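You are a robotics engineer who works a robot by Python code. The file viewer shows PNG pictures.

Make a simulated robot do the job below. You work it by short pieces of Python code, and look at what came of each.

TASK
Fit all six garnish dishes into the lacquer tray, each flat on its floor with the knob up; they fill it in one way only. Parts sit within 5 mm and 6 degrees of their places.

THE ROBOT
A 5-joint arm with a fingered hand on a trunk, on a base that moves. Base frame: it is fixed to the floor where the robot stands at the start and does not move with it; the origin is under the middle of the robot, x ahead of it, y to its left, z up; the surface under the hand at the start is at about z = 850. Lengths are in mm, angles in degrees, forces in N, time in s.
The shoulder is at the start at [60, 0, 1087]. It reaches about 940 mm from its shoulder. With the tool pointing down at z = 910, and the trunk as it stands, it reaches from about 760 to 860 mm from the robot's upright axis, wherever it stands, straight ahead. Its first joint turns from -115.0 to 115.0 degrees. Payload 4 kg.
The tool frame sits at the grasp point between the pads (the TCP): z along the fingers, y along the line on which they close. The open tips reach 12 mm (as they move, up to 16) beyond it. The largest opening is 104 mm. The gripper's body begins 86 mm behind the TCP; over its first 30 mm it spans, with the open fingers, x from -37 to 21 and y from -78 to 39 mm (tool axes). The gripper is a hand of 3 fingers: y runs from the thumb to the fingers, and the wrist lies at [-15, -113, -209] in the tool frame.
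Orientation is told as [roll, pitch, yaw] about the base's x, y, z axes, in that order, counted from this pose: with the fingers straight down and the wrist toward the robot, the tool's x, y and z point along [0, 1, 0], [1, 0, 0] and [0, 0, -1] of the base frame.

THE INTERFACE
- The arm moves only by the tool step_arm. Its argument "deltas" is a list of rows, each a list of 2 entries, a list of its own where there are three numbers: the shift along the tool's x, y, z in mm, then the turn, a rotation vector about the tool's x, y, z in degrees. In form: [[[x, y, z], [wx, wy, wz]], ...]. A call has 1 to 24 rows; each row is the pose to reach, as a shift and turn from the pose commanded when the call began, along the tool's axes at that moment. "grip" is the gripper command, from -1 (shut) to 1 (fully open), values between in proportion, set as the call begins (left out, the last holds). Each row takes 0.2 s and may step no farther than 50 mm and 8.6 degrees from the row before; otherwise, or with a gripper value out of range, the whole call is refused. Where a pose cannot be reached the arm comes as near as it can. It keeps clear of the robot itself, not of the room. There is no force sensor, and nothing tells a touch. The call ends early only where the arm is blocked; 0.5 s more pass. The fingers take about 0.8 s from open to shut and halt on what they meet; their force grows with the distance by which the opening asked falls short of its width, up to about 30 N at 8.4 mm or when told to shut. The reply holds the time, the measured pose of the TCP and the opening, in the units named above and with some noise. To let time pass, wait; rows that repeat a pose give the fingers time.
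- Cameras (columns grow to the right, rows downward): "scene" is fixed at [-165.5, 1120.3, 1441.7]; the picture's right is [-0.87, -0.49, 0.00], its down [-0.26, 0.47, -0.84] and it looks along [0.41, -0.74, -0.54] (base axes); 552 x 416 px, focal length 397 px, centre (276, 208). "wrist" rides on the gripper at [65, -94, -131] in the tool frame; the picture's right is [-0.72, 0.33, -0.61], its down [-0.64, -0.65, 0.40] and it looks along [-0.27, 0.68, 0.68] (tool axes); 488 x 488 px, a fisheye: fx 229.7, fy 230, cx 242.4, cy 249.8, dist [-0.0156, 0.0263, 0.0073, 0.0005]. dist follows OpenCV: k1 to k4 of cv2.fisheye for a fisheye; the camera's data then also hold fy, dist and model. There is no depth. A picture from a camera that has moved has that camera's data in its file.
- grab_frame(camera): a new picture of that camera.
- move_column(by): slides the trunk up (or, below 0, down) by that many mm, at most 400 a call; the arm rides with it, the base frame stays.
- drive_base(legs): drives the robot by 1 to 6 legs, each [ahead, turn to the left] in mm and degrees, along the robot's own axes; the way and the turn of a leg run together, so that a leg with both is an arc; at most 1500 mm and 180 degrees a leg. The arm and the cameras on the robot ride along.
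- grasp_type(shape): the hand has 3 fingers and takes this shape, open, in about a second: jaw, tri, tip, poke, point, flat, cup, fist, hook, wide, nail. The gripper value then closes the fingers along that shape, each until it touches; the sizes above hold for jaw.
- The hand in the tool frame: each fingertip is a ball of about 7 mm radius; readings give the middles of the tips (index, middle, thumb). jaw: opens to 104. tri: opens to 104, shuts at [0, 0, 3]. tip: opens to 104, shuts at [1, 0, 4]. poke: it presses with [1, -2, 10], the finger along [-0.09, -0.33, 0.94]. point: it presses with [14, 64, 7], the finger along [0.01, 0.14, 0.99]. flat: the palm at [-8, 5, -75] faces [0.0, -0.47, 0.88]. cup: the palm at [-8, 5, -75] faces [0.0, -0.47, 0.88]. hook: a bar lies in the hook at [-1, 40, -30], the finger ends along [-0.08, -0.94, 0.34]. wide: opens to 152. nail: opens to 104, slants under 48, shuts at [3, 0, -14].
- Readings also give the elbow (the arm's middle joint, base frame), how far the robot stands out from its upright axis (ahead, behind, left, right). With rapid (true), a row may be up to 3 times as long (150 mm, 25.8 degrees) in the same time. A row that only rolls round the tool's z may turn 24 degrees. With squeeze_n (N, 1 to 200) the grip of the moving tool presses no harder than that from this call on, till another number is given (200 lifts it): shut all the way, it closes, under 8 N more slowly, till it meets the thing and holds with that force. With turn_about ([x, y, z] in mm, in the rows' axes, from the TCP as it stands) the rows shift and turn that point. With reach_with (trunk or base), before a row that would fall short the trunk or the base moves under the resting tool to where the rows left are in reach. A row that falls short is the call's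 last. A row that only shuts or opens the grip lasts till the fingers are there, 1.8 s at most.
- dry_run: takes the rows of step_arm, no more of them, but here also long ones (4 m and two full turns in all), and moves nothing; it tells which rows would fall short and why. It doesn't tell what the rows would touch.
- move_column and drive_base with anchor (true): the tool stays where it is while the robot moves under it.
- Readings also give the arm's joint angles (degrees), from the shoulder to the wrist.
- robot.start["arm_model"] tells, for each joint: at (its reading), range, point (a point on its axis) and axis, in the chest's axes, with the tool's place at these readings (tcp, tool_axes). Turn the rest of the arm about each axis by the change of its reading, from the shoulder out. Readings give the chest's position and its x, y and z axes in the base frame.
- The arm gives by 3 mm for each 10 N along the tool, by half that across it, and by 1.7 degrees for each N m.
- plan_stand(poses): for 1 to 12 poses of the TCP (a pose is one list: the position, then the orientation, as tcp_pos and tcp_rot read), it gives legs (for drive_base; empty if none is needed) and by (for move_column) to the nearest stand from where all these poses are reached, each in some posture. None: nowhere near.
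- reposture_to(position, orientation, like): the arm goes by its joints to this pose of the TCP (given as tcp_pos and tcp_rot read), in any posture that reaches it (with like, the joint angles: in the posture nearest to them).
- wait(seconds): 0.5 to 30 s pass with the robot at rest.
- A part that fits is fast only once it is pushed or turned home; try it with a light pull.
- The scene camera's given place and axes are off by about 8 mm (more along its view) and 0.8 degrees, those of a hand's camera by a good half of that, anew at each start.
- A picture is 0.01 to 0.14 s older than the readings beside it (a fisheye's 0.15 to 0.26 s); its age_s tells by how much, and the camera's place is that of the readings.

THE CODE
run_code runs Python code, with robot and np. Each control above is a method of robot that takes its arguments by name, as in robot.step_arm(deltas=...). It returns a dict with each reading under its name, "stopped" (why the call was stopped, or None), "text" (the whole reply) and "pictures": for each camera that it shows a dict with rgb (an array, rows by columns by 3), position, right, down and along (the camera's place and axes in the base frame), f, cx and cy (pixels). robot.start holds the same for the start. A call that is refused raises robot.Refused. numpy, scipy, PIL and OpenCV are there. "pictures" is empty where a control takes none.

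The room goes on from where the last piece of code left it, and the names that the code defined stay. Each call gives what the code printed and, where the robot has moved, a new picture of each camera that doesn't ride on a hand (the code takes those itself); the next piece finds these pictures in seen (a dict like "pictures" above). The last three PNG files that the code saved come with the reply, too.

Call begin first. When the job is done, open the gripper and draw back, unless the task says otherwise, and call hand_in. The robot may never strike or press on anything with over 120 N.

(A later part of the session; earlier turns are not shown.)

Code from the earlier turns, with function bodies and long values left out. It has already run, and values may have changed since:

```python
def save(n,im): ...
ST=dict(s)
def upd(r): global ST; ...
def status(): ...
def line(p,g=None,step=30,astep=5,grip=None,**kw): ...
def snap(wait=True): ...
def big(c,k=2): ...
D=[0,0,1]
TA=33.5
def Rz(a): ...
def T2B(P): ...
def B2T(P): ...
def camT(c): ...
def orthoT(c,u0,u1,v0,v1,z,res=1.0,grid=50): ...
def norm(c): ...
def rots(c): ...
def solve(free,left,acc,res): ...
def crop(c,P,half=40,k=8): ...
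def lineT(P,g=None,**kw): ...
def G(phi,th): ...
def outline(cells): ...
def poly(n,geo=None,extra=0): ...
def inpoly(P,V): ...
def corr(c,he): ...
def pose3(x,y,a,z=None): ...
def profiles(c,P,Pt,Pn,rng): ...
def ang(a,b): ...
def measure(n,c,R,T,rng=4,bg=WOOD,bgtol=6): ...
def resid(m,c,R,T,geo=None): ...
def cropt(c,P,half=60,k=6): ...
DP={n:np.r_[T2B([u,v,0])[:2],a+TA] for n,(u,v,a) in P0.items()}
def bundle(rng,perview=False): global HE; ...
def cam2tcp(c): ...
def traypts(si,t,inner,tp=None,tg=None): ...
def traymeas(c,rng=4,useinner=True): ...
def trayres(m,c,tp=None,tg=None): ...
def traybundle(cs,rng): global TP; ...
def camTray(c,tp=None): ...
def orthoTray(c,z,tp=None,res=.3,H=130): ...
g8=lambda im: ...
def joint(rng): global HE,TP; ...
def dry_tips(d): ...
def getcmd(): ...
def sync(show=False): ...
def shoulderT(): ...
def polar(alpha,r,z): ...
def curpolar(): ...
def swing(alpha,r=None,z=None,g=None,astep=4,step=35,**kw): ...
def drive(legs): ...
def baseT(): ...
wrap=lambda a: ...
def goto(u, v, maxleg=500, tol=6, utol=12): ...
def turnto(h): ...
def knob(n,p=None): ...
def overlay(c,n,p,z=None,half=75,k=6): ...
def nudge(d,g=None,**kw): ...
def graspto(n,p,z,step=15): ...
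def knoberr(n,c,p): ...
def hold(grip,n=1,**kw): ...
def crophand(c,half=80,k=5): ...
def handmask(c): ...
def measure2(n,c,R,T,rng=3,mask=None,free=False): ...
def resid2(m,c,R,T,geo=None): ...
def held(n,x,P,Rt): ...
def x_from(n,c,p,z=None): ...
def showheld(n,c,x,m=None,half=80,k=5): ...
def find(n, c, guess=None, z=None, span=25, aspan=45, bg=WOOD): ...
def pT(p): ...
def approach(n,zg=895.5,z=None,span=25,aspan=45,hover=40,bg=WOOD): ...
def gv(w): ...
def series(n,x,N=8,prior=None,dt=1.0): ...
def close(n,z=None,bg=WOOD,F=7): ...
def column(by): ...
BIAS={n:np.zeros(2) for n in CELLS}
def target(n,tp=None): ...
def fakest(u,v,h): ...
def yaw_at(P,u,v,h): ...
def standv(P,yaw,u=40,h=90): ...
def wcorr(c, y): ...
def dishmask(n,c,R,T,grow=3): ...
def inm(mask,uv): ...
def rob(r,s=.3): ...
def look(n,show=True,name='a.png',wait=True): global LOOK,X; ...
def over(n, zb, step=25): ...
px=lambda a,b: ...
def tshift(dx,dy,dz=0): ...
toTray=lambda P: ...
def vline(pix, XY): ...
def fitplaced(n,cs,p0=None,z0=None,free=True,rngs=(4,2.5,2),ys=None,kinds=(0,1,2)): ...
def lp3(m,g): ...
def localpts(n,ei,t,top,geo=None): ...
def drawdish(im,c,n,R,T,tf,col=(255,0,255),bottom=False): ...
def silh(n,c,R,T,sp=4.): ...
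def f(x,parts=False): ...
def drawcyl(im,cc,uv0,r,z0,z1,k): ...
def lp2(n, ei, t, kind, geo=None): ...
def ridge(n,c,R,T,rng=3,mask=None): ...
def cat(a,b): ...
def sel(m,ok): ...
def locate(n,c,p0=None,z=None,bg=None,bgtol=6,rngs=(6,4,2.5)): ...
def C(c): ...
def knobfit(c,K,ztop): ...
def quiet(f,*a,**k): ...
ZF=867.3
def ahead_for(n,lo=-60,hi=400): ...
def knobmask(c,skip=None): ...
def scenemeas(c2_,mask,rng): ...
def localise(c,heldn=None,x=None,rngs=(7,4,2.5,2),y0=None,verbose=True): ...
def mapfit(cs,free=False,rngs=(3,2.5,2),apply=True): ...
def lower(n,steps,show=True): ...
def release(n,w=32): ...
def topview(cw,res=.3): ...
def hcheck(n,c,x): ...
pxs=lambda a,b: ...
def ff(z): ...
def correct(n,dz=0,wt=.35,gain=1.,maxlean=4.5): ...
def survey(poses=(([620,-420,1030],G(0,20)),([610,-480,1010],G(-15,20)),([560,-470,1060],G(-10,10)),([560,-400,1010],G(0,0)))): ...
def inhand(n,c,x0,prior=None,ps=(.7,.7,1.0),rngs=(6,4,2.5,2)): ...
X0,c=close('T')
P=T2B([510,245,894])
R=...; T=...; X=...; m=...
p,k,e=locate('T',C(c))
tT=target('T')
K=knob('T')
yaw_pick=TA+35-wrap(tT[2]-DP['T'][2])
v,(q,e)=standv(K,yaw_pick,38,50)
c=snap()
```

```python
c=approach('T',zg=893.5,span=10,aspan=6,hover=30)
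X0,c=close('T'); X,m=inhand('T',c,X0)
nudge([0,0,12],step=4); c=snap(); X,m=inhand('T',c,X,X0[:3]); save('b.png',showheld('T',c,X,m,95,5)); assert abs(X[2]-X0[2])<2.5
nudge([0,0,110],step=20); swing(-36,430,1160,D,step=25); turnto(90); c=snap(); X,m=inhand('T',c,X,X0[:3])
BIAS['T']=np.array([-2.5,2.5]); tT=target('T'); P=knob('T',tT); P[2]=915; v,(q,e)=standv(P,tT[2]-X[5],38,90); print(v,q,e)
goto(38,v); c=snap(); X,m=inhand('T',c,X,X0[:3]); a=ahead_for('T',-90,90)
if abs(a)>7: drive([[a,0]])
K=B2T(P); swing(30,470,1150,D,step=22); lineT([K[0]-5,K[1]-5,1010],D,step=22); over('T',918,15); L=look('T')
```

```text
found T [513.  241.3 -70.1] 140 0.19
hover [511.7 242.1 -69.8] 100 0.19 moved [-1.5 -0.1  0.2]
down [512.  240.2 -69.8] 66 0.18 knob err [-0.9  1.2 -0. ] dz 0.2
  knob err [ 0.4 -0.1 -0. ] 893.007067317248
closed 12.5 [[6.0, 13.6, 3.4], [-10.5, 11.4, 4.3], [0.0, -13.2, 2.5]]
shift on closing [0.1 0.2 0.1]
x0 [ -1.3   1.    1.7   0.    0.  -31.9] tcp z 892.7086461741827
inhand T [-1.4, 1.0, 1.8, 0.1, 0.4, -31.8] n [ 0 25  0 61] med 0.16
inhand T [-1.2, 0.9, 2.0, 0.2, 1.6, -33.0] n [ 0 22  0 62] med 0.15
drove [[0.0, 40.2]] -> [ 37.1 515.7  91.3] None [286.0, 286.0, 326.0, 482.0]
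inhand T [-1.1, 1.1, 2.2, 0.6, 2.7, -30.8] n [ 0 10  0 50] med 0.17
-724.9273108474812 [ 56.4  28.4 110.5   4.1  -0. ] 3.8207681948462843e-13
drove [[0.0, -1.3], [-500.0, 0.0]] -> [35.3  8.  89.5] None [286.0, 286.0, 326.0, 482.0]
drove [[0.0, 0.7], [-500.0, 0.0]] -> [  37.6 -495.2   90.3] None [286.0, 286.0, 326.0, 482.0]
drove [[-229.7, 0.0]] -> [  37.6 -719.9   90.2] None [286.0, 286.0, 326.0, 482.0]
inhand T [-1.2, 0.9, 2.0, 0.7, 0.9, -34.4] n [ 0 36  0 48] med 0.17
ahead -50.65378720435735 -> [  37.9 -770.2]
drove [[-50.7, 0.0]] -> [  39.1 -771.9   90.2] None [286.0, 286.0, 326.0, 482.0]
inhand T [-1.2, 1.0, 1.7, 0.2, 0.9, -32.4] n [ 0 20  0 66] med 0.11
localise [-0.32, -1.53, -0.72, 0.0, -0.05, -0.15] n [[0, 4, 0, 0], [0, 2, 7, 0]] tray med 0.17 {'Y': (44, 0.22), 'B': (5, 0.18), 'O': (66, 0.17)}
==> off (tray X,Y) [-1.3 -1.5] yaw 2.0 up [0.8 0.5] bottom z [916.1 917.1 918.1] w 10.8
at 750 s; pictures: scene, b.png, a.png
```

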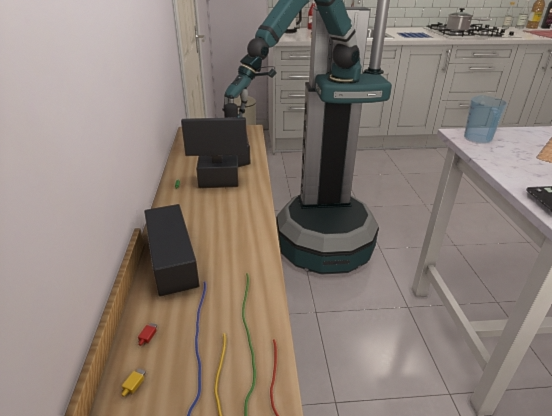

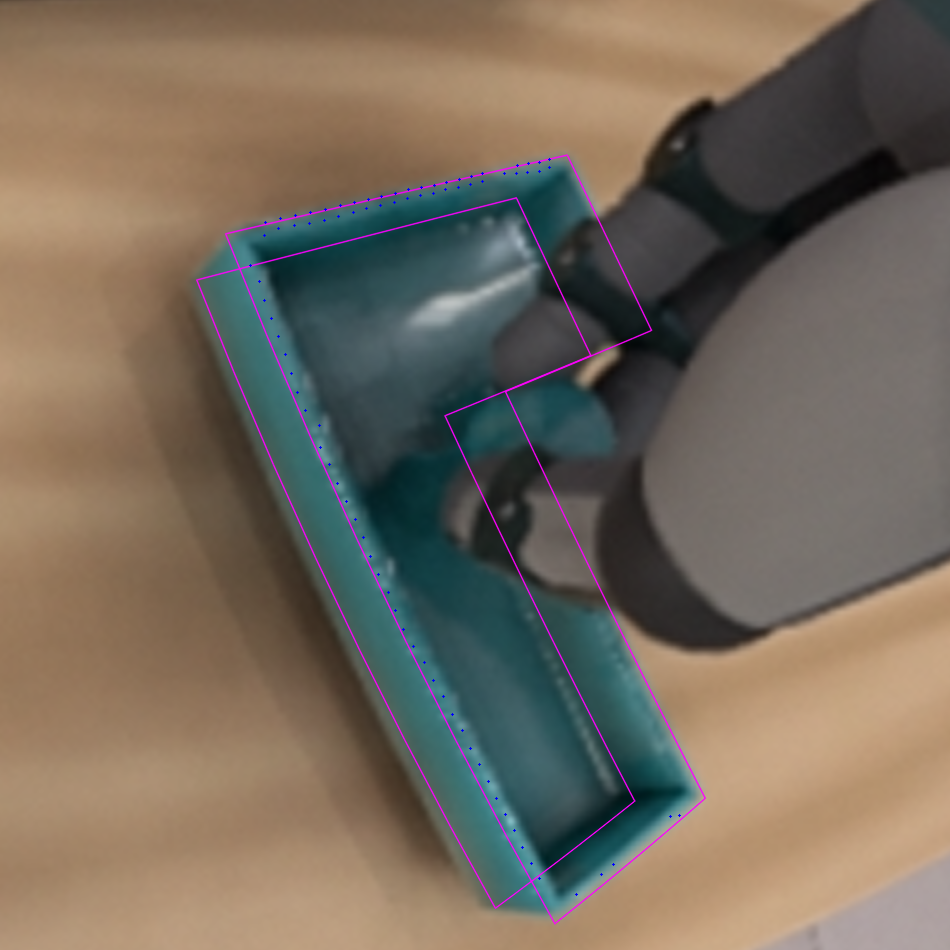

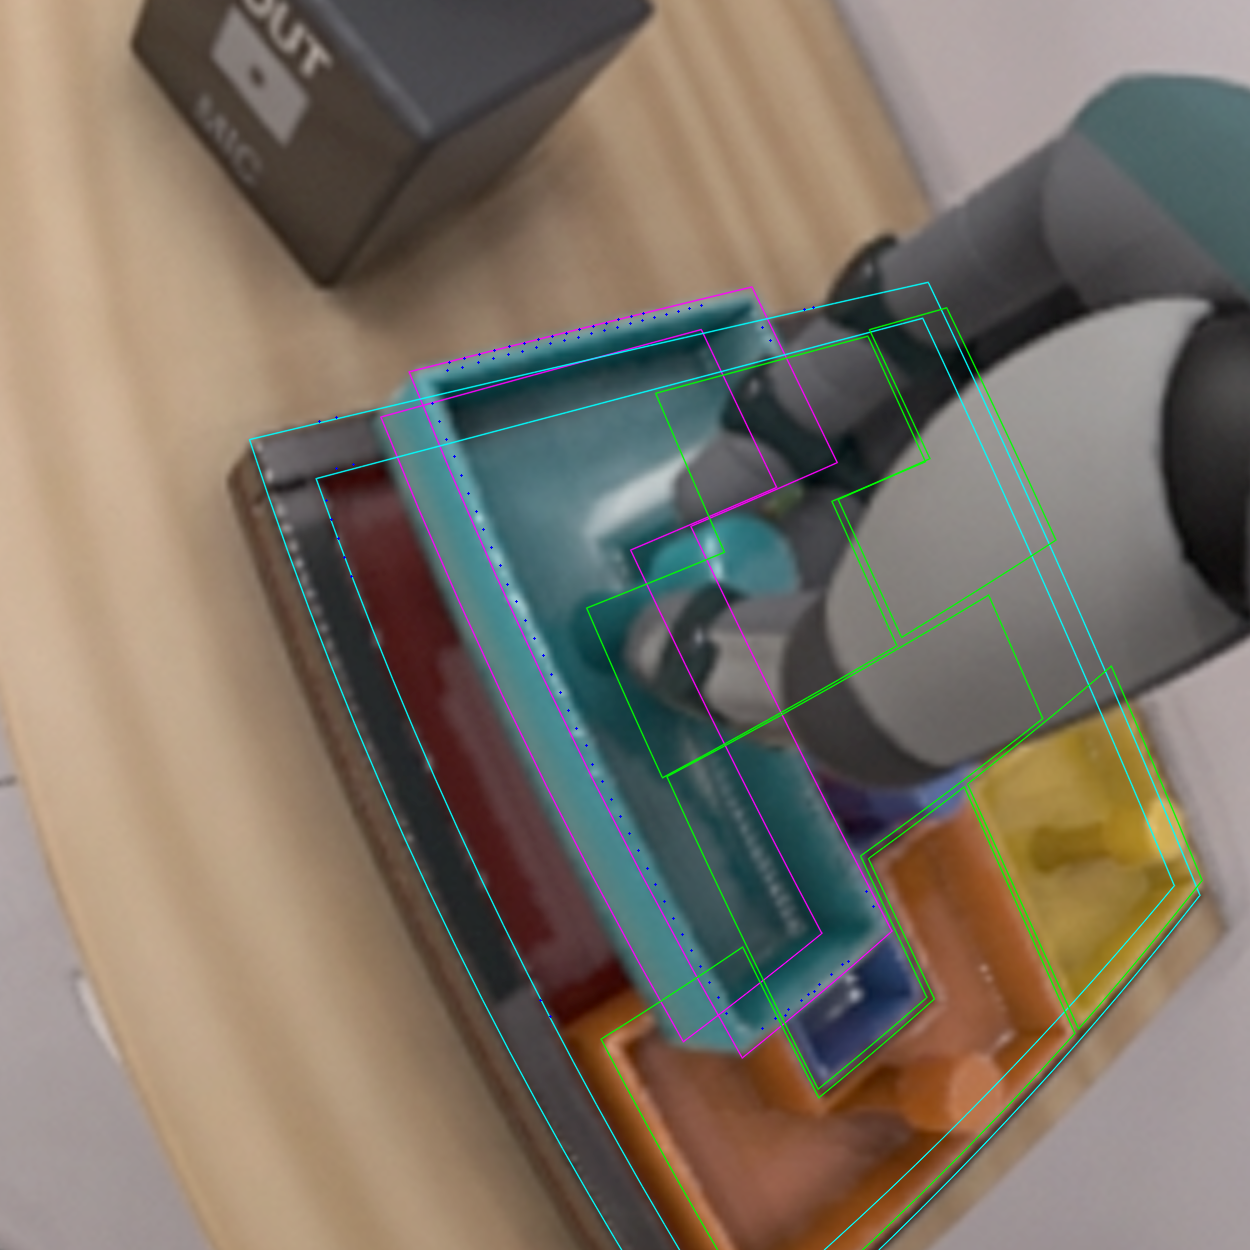

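```python
import inspect
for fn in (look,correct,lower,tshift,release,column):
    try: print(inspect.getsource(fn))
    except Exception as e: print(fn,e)
L=look('T')
print(L)
print(BIAS, ZF)
```

```text
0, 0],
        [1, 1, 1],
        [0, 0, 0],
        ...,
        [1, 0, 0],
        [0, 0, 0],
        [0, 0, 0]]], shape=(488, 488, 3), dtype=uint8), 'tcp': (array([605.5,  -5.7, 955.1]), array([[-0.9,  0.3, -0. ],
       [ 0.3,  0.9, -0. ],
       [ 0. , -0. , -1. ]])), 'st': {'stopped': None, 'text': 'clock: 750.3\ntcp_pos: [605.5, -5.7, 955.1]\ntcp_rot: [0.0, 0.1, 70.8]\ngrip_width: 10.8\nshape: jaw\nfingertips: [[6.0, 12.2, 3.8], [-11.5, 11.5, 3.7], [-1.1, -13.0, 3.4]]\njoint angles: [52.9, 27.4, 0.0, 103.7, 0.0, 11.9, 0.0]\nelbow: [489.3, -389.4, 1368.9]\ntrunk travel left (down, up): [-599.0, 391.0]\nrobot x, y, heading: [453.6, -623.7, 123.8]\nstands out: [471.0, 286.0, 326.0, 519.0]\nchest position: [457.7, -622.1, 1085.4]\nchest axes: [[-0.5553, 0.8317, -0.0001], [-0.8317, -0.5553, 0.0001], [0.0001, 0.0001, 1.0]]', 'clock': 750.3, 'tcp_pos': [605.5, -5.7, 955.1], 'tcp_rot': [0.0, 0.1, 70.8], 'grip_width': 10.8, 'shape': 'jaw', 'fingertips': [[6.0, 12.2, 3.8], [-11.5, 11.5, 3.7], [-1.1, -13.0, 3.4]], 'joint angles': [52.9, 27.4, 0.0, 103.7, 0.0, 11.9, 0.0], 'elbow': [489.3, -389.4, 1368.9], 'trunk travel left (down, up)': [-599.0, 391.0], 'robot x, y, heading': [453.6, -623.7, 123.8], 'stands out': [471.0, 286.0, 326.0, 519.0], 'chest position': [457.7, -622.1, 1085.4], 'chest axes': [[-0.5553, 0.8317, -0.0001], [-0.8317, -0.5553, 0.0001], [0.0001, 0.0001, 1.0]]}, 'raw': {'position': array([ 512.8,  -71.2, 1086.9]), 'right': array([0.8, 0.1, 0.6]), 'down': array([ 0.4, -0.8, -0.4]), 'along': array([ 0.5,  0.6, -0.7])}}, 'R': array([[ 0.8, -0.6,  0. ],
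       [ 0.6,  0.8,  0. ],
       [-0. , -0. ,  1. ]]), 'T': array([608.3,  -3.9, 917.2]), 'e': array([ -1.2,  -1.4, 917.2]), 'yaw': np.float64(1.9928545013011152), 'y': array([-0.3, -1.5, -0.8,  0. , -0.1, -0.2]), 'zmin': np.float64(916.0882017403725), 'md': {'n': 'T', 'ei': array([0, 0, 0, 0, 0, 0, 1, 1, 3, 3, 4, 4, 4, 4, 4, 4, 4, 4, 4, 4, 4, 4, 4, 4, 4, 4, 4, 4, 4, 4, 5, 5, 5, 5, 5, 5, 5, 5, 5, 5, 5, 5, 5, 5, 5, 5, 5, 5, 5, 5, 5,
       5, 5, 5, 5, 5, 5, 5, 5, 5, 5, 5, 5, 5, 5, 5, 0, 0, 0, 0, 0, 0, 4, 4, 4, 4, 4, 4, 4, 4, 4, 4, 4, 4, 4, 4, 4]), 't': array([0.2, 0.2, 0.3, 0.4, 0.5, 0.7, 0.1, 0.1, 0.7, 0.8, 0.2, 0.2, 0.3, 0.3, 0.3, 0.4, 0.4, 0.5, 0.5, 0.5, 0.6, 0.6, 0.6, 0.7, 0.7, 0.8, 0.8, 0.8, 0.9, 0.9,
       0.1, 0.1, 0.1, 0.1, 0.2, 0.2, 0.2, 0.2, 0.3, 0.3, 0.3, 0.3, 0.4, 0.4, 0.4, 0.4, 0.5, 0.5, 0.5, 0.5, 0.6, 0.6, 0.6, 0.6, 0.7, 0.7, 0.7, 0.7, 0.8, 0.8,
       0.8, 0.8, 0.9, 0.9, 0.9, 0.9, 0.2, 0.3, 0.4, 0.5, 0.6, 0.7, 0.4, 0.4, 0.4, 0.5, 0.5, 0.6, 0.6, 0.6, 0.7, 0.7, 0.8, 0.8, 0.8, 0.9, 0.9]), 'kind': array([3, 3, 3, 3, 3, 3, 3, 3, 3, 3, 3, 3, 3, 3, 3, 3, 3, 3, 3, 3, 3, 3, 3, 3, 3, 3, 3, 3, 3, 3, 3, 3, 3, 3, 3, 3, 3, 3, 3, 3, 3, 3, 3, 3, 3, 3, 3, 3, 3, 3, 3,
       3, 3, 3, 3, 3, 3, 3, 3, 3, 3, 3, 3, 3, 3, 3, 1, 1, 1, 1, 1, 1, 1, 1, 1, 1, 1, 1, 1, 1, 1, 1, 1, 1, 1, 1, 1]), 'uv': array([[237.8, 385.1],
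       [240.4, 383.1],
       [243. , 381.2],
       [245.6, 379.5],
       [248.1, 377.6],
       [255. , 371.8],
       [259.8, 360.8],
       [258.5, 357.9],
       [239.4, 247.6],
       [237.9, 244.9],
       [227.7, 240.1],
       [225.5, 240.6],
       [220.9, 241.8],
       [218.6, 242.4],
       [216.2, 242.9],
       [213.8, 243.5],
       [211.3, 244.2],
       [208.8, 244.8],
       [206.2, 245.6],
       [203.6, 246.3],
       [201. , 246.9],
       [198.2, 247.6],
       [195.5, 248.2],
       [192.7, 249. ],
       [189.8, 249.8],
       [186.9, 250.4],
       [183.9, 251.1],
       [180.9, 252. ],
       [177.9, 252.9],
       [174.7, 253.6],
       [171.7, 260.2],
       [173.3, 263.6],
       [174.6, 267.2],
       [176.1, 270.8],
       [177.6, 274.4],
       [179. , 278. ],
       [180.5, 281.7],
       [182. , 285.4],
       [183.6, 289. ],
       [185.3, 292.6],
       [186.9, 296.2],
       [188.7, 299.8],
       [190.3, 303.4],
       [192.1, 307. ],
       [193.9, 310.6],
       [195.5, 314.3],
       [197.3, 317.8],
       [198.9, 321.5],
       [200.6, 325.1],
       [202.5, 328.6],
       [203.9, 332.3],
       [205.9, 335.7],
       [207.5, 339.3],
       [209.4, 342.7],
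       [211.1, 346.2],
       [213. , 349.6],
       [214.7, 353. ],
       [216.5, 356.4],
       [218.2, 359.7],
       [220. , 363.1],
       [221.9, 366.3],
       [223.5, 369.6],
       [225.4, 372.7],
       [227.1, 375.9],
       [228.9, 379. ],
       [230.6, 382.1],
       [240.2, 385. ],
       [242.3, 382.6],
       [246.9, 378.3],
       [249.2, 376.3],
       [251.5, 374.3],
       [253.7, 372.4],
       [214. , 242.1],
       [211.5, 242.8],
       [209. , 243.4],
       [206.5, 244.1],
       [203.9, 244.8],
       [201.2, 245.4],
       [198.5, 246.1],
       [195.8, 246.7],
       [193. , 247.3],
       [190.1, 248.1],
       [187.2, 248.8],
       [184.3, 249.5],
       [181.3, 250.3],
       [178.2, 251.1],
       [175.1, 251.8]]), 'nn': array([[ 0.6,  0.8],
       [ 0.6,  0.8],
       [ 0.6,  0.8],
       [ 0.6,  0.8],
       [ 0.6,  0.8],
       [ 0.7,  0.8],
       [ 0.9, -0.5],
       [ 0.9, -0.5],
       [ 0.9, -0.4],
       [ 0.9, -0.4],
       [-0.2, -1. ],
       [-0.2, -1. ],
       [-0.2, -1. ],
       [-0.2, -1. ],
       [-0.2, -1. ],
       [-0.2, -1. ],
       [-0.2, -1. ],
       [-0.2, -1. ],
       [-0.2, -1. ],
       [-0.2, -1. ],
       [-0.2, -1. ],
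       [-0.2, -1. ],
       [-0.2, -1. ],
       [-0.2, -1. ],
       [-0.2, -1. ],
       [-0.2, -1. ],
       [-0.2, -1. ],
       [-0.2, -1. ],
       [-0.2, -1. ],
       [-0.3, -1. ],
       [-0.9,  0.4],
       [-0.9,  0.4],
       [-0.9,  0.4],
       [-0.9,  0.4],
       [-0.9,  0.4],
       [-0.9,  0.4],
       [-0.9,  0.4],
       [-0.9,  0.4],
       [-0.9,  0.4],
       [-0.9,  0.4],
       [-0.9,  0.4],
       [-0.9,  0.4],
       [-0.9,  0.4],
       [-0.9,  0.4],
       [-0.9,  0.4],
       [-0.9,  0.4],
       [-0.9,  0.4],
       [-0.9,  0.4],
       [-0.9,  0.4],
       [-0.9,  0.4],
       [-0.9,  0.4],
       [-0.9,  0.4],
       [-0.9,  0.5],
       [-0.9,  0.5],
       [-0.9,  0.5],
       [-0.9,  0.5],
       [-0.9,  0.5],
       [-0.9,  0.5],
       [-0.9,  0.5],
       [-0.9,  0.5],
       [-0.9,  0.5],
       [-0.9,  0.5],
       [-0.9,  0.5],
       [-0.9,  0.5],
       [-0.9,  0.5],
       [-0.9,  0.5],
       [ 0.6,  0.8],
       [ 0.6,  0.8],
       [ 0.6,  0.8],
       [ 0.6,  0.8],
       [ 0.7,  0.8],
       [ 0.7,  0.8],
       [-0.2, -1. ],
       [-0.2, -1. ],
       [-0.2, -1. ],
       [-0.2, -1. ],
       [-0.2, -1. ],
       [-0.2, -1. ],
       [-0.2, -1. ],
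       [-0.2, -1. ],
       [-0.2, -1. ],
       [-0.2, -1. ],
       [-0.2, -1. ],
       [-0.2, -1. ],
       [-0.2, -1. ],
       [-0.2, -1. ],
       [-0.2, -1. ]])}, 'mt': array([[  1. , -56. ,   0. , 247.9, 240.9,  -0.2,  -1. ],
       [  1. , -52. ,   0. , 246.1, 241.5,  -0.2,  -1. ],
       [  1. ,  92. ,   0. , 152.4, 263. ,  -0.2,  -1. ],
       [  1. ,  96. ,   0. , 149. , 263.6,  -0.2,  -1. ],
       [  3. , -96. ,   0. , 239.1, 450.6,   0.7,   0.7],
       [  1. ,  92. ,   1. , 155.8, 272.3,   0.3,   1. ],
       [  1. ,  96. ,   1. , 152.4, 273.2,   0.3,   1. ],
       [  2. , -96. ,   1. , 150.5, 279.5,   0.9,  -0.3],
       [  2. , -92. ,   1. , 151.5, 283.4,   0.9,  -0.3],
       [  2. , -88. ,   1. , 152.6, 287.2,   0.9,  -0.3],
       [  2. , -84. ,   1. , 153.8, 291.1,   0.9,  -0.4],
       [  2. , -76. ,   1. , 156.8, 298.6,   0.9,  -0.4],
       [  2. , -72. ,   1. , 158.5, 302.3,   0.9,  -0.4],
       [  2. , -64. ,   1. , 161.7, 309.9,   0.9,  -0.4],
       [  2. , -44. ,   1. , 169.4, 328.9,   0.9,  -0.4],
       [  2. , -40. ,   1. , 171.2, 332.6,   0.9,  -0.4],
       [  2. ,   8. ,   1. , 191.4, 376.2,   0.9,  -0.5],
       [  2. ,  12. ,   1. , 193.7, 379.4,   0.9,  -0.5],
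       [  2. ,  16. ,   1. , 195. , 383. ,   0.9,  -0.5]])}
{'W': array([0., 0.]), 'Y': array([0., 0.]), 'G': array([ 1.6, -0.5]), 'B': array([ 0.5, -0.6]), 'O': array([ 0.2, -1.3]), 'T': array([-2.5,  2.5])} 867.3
at 750 s; pictures: scene, a.png
```

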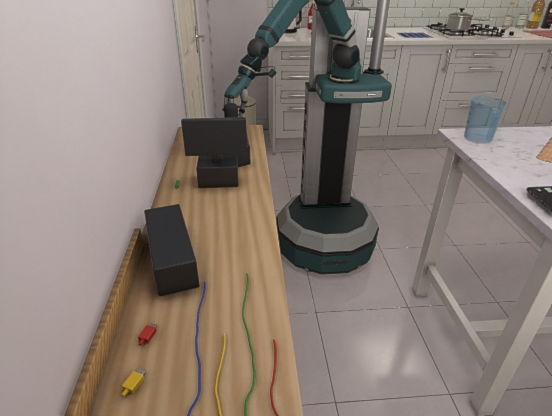

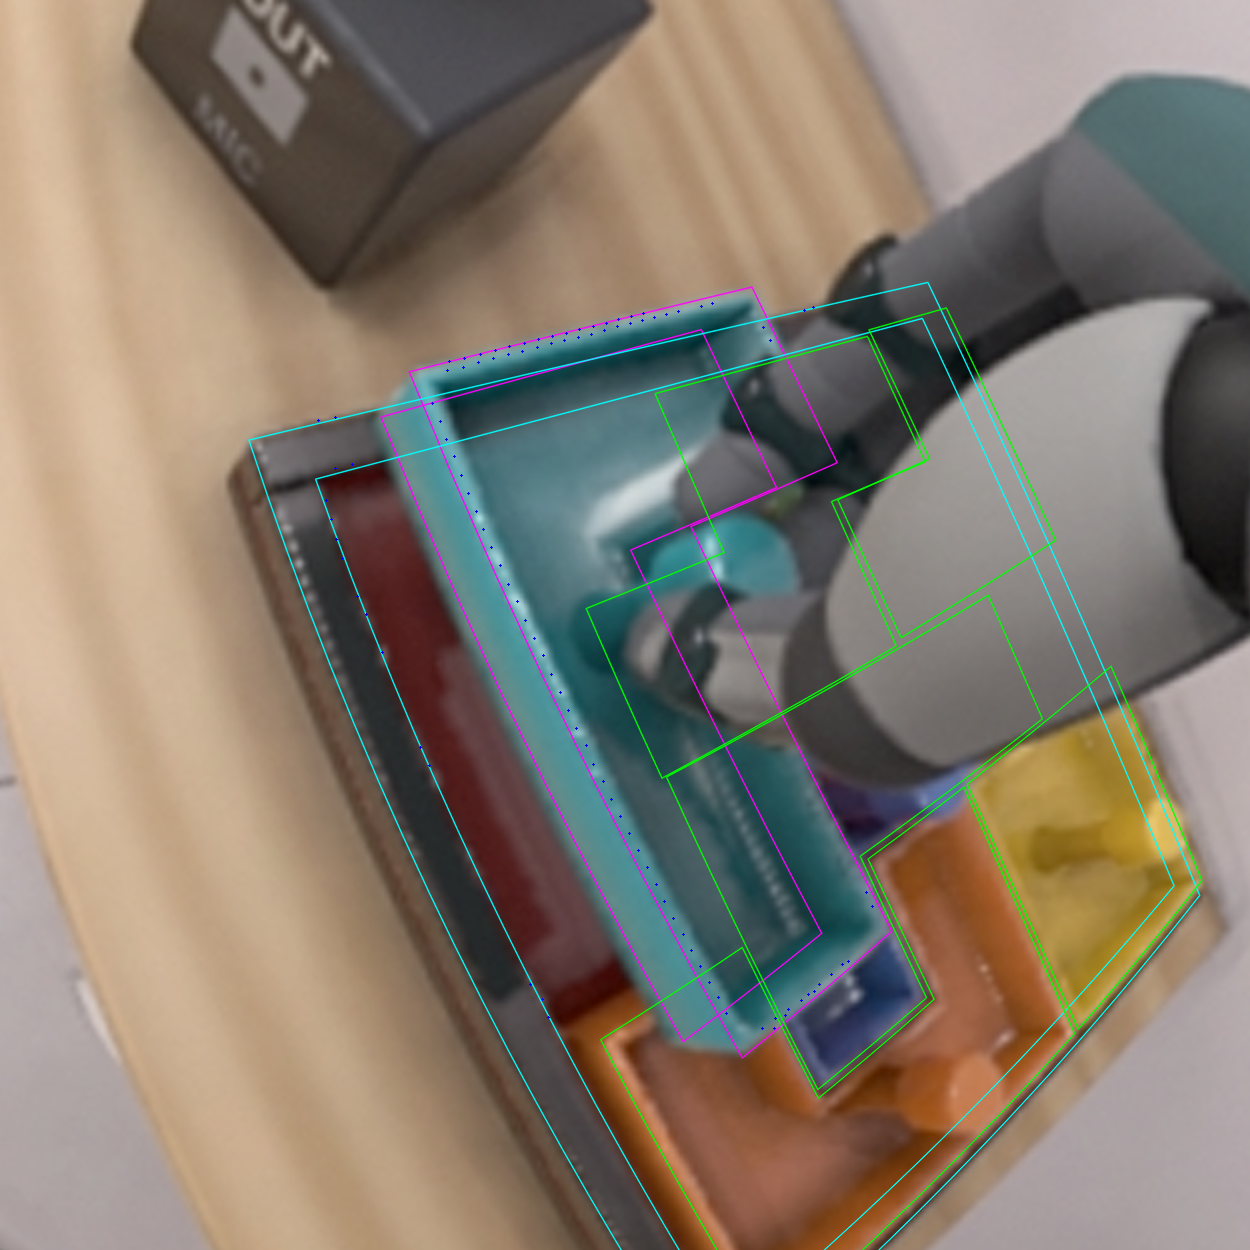

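```python
correct('T',dz=897-L['T'][2],wt=.4,gain=.9); L=look('T')
```

```text
lean [-1.2 -0.9] left: yaw 0.2 tilt [ 0.7 -1.1] shift [  0.6   0.9 -20.2]
inhand T [-1.3, 1.1, 1.9, 0.2, 1.1, -32.3] n [ 0 21  0 66] med 0.1
localise [-1.02, -1.91, 0.56, 0.01, -0.1, -0.2] n [[0, 10, 0, 1], [0, 1, 1, 0]] tray med 0.36 {'Y': (40, 0.25), 'B': (15, 0.39), 'O': (78, 0.1)}
==> off (tray X,Y) [ 1.  -1.5] yaw 0.3 up [ 0.7 -1. ] bottom z [895.5 896.8 898. ] w 10.8
at 752 s; pictures: scene, a.png
```

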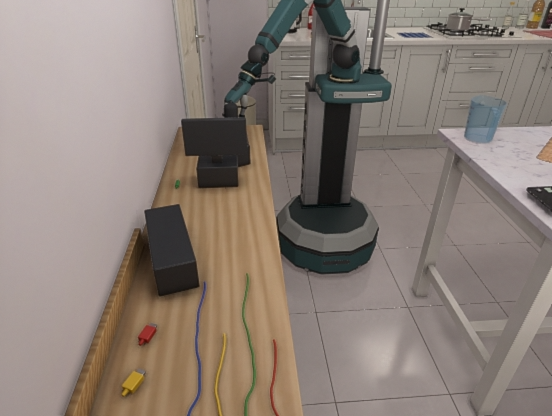

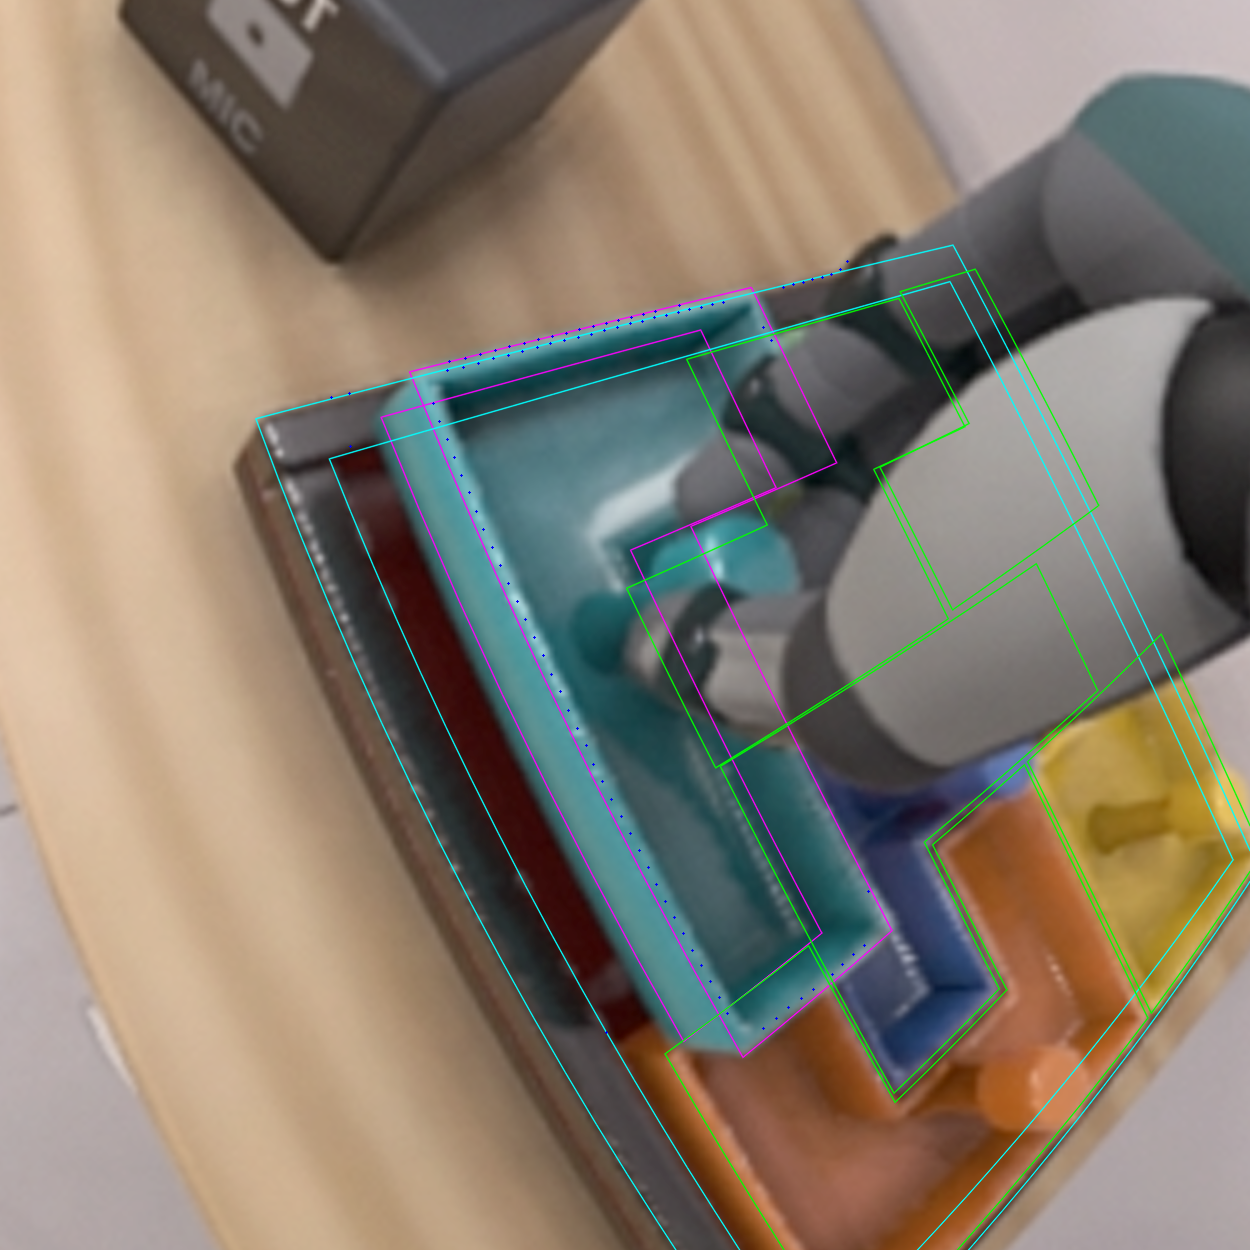

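```python
tshift(-1.0,1.5); L=look('T',show=False)
ok=lower('T',(-7,)); L=LOOK; print(ok)
```

```text
inhand T [-1.2, 1.1, 1.7, -0.1, 1.1, -32.4] n [ 0 21  0 68] med 0.11
localise [-1.1, -0.01, 0.37, 0.07, -0.1, -0.16] n [[0, 7, 0, 1], [0, 1, 1, 0]] tray med 0.27 {'Y': (47, 0.26), 'B': (15, 0.29), 'O': (75, 0.11)}
==> off (tray X,Y) [-0.1 -0.2] yaw 0.4 up [ 0.6 -0.8] bottom z [896.4 897.4 898.3] w 10.8
inhand T [-1.0, 0.9, 1.5, 0.8, 2.0, -36.5] n [ 0 24  0 68] med 0.08
localise [-1.46, -0.51, -0.03, 0.02, -0.05, -0.19] n [[0, 8, 0, 0], [0, 1, 2, 0]] tray med 0.35 {'Y': (42, 0.2), 'B': (19, 0.46), 'O': (75, 0.12)}
==> off (tray X,Y) [-0.7  0.9] yaw -3.7 up [ 1.8 -1. ] bottom z [889.  890.4 892.2] w 12.6
   went -7.0 of -7
True
at 754 s; pictures: scene, a.png
```

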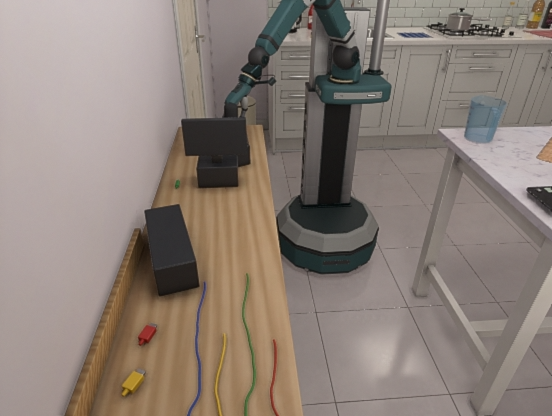

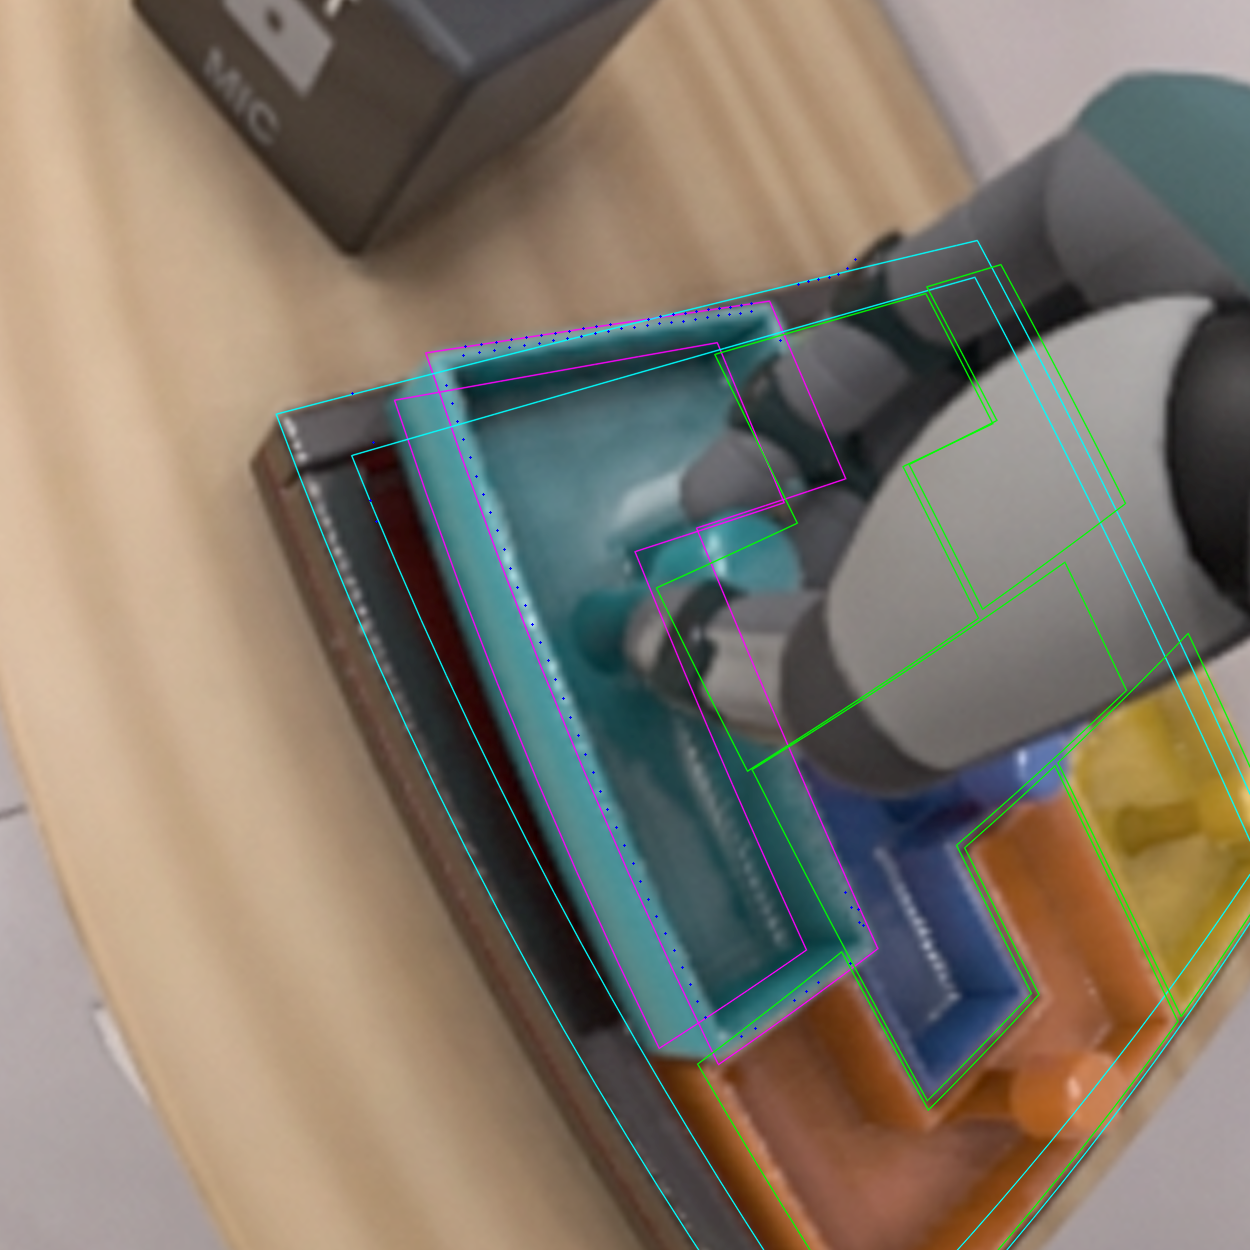

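```python
print(ST['fingertips'],ST['tcp_pos'])
for i in range(3):
    upd(robot.wait(seconds=0.5)); L=look('T',show=(i==2)); print(ST['fingertips'],ST['tcp_pos'])
```

```text
[[5.9, 13.0, 3.5], [-11.1, 11.1, 3.3], [1.8, -13.2, 1.6]] [606.6, -2.8, 927.9]
inhand T [-1.2, 0.9, 1.7, 0.7, 1.1, -35.8] n [ 0 23  0 68] med 0.11
localise [-1.44, -0.66, -0.06, 0.02, -0.04, -0.18] n [[0, 7, 0, 1], [0, 1, 2, 0]] tray med 0.37 {'Y': (42, 0.23), 'B': (19, 0.42), 'O': (75, 0.11)}
==> off (tray X,Y) [-0.3  1. ] yaw -3.0 up [ 1.1 -1.4] bottom z [888.4 890.2 891.9] w 11.4
[[5.9, 11.3, 2.2], [-11.1, 11.1, 3.3], [0.8, -13.3, 2.9]] [606.6, -2.8, 927.9]
inhand T [-1.3, 0.9, 1.7, 0.6, 0.4, -34.0] n [ 0 20  0 69] med 0.1
localise [-1.45, -0.51, 0.04, 0.02, -0.03, -0.21] n [[0, 7, 0, 0], [0, 0, 0, 0]] tray med 0.39 {'Y': (43, 0.21), 'B': (17, 0.31), 'O': (75, 0.1)}
==> off (tray X,Y) [0.3 1.2] yaw -1.3 up [ 0.4 -1.7] bottom z [888.2 890.3 891.9] w 11.4
[[5.9, 11.3, 2.2], [-11.1, 11.1, 3.3], [0.8, -13.3, 2.9]] [606.6, -2.8, 927.9]
inhand T [-1.3, 0.9, 1.7, 0.6, 0.4, -34.0] n [ 0 22  0 69] med 0.1
localise [-1.46, -0.55, 0.06, 0.02, -0.03, -0.2] n [[0, 8, 0, 0], [0, 0, 0, 0]] tray med 0.31 {'Y': (43, 0.2), 'B': (11, 0.25), 'O': (73, 0.13)}
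==> off (tray X,Y) [0.2 1.2] yaw -1.3 up [ 0.4 -1.7] bottom z [888.2 890.3 892. ] w 11.4
[[5.9, 11.3, 2.2], [-11.1, 11.1, 3.3], [0.8, -13.3, 2.9]] [606.6, -2.8, 927.9]
at 757 s; pictures: scene, a.png
```

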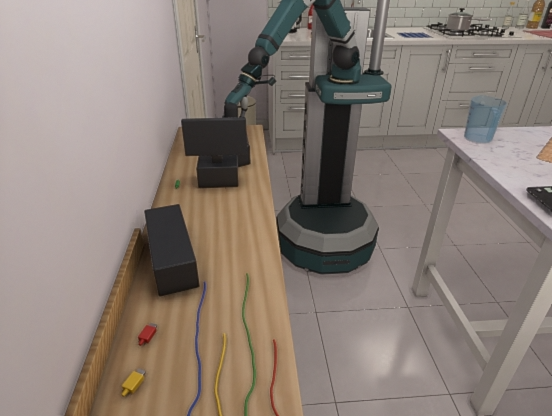

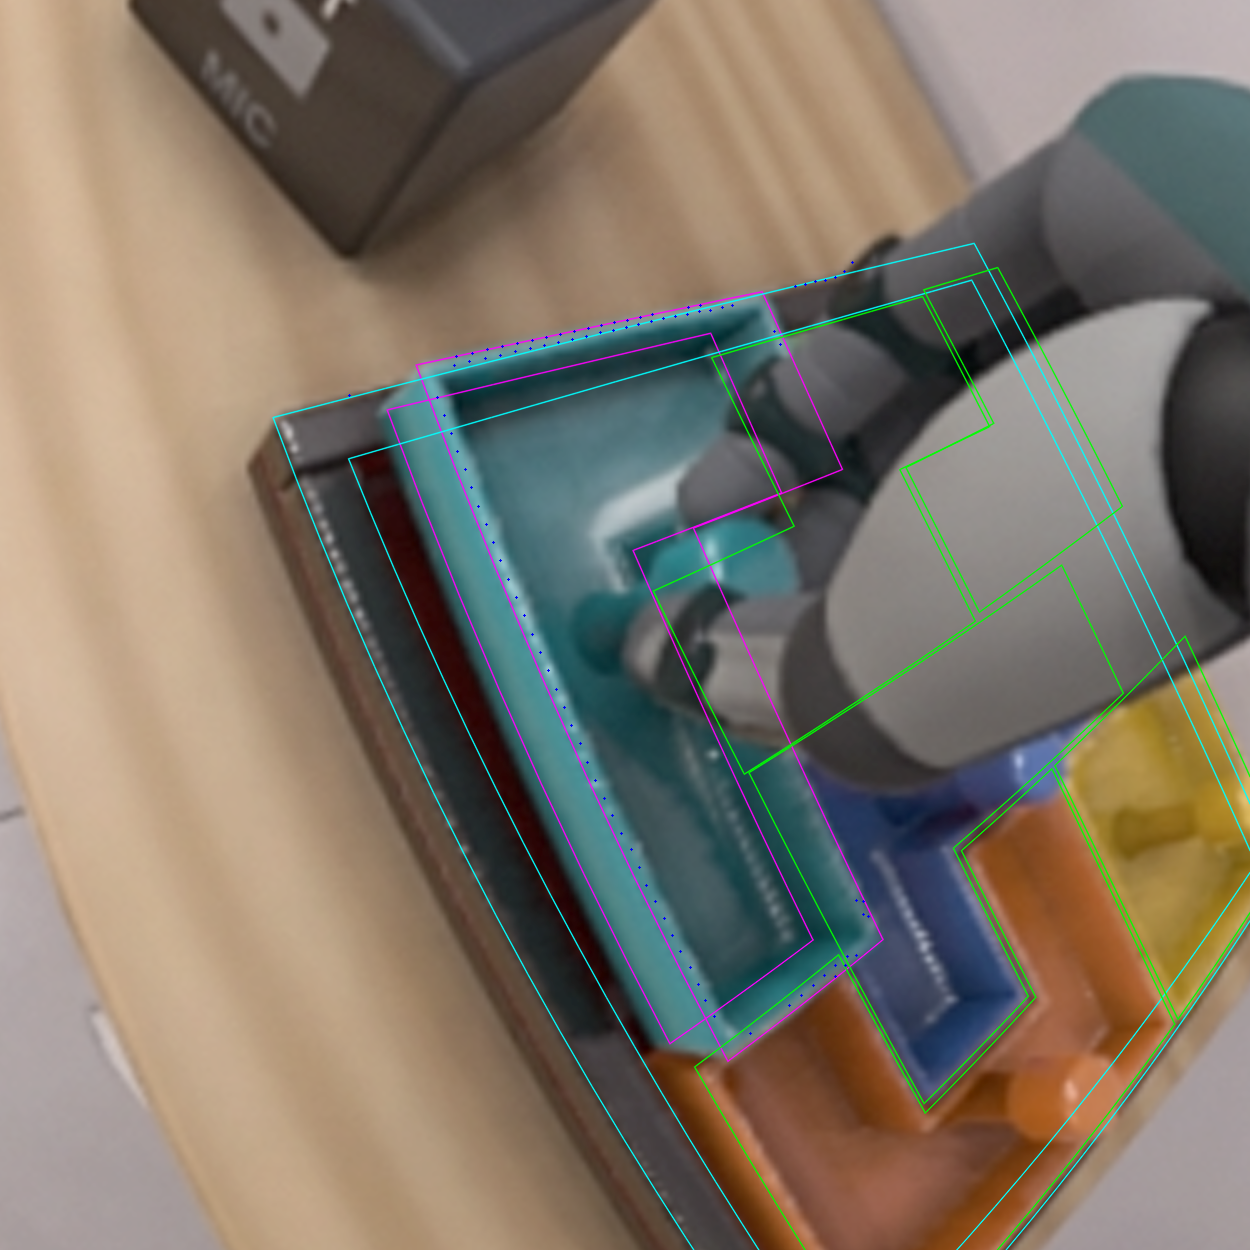

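```python
ok=lower('T',(-7.5,)); L=LOOK; print(ok,ST['fingertips'])
```

```text
inhand T [-1.6, 1.6, 2.0, 0.9, 2.5, -32.9] n [ 0 26  0 69] med 0.06
localise [-0.65, -0.6, -0.58, -0.0, -0.02, -0.26] n [[0, 9, 0, 0], [0, 0, 0, 0]] tray med 0.09 {'Y': (42, 0.21), 'B': (21, 0.35), 'O': (73, 0.09)}
==> off (tray X,Y) [-0.4  1. ] yaw -0.2 up [ 2.4 -0.8] bottom z [881.2 883.1 885. ] w 11.2
   went -7.2 of -7.5
True [[6.1, 12.6, 4.1], [-11.5, 12.1, 3.7], [0.0, -12.4, 3.4]]
at 758 s; pictures: scene, a.png
```

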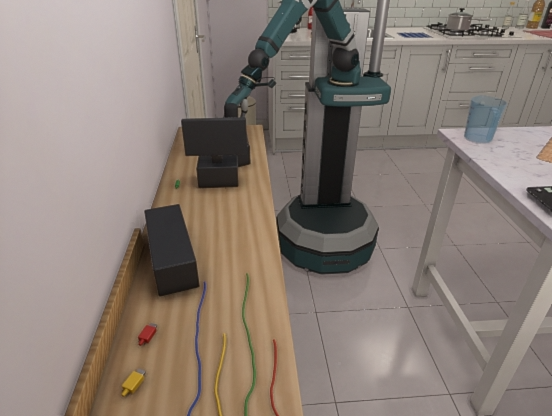

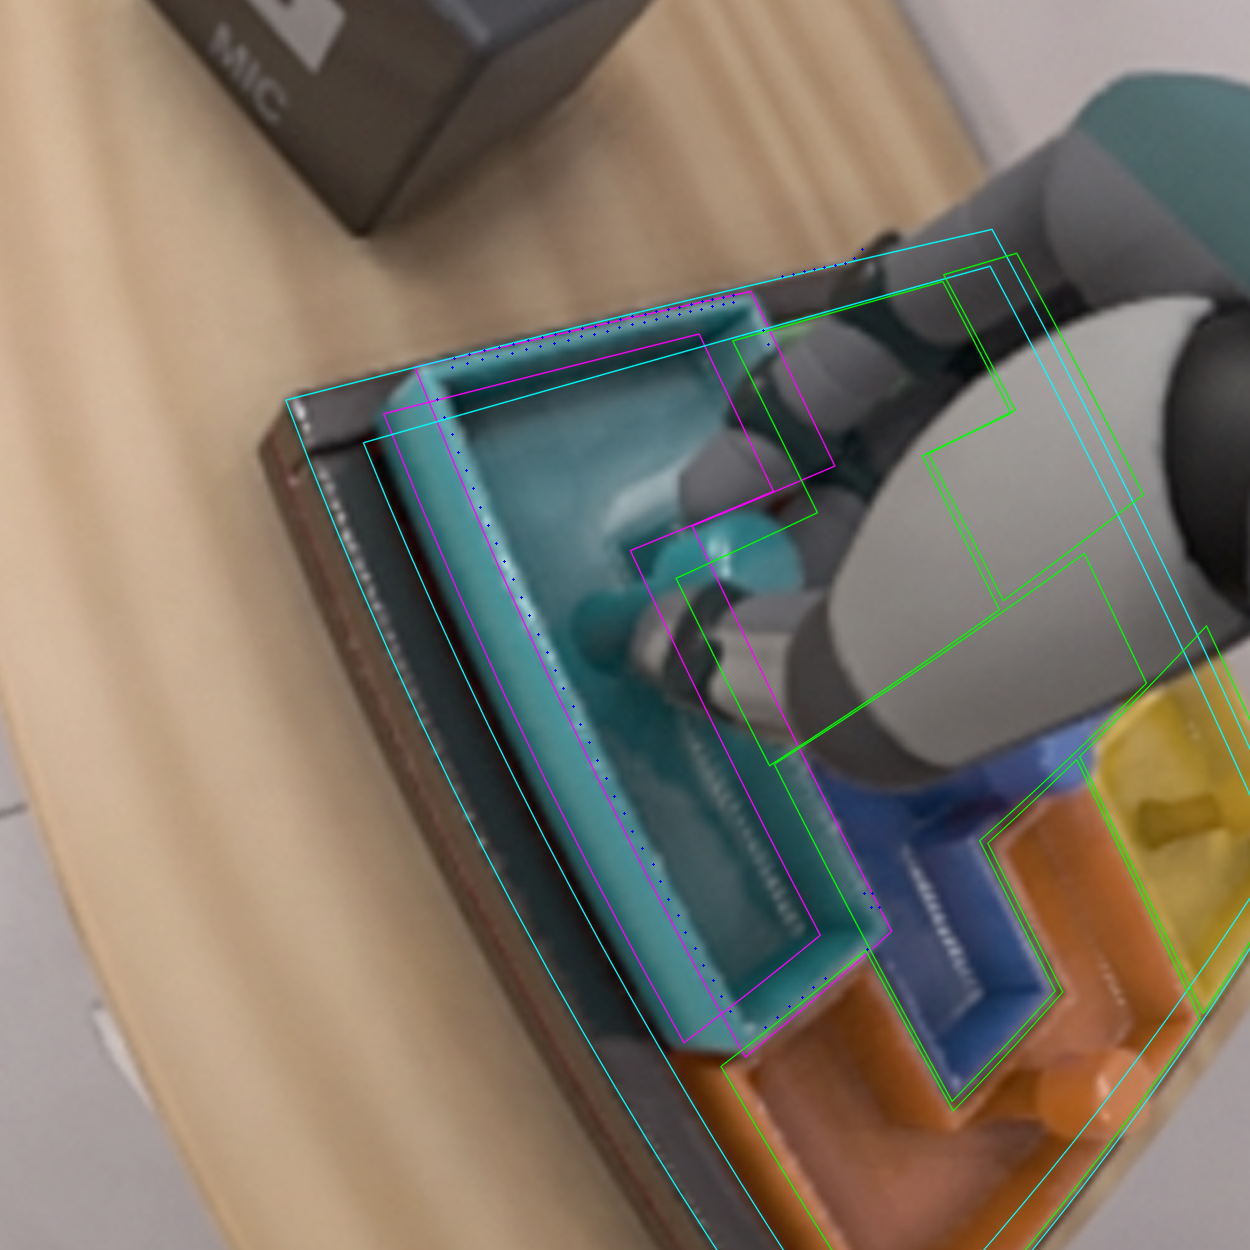

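```python
BIAS['T']=np.array([0.3,-0.7])
tshift(3.2,-4.0); L=look('T'); print(ST['fingertips'])
```

```text
inhand T [-1.5, 1.5, 1.6, 1.1, 2.8, -32.5] n [ 0 26  0 69] med 0.07
localise [-0.93, -0.5, -0.35, 0.07, -0.03, -0.19] n [[0, 38, 0, 0], [0, 0, 12, 0]] tray med 0.18 {'Y': (43, 0.25), 'B': (20, 0.31), 'O': (74, 0.15), 'G': (5, 0.02)}
==> off (tray X,Y) [-0.4 -1.5] yaw -0.3 up [ 2.6 -0.9] bottom z [882.  884.1 886.2] w 11.2
[[6.1, 12.6, 4.1], [-11.5, 12.1, 3.7], [0.0, -12.4, 3.4]]
at 759 s; pictures: scene, a.png
```

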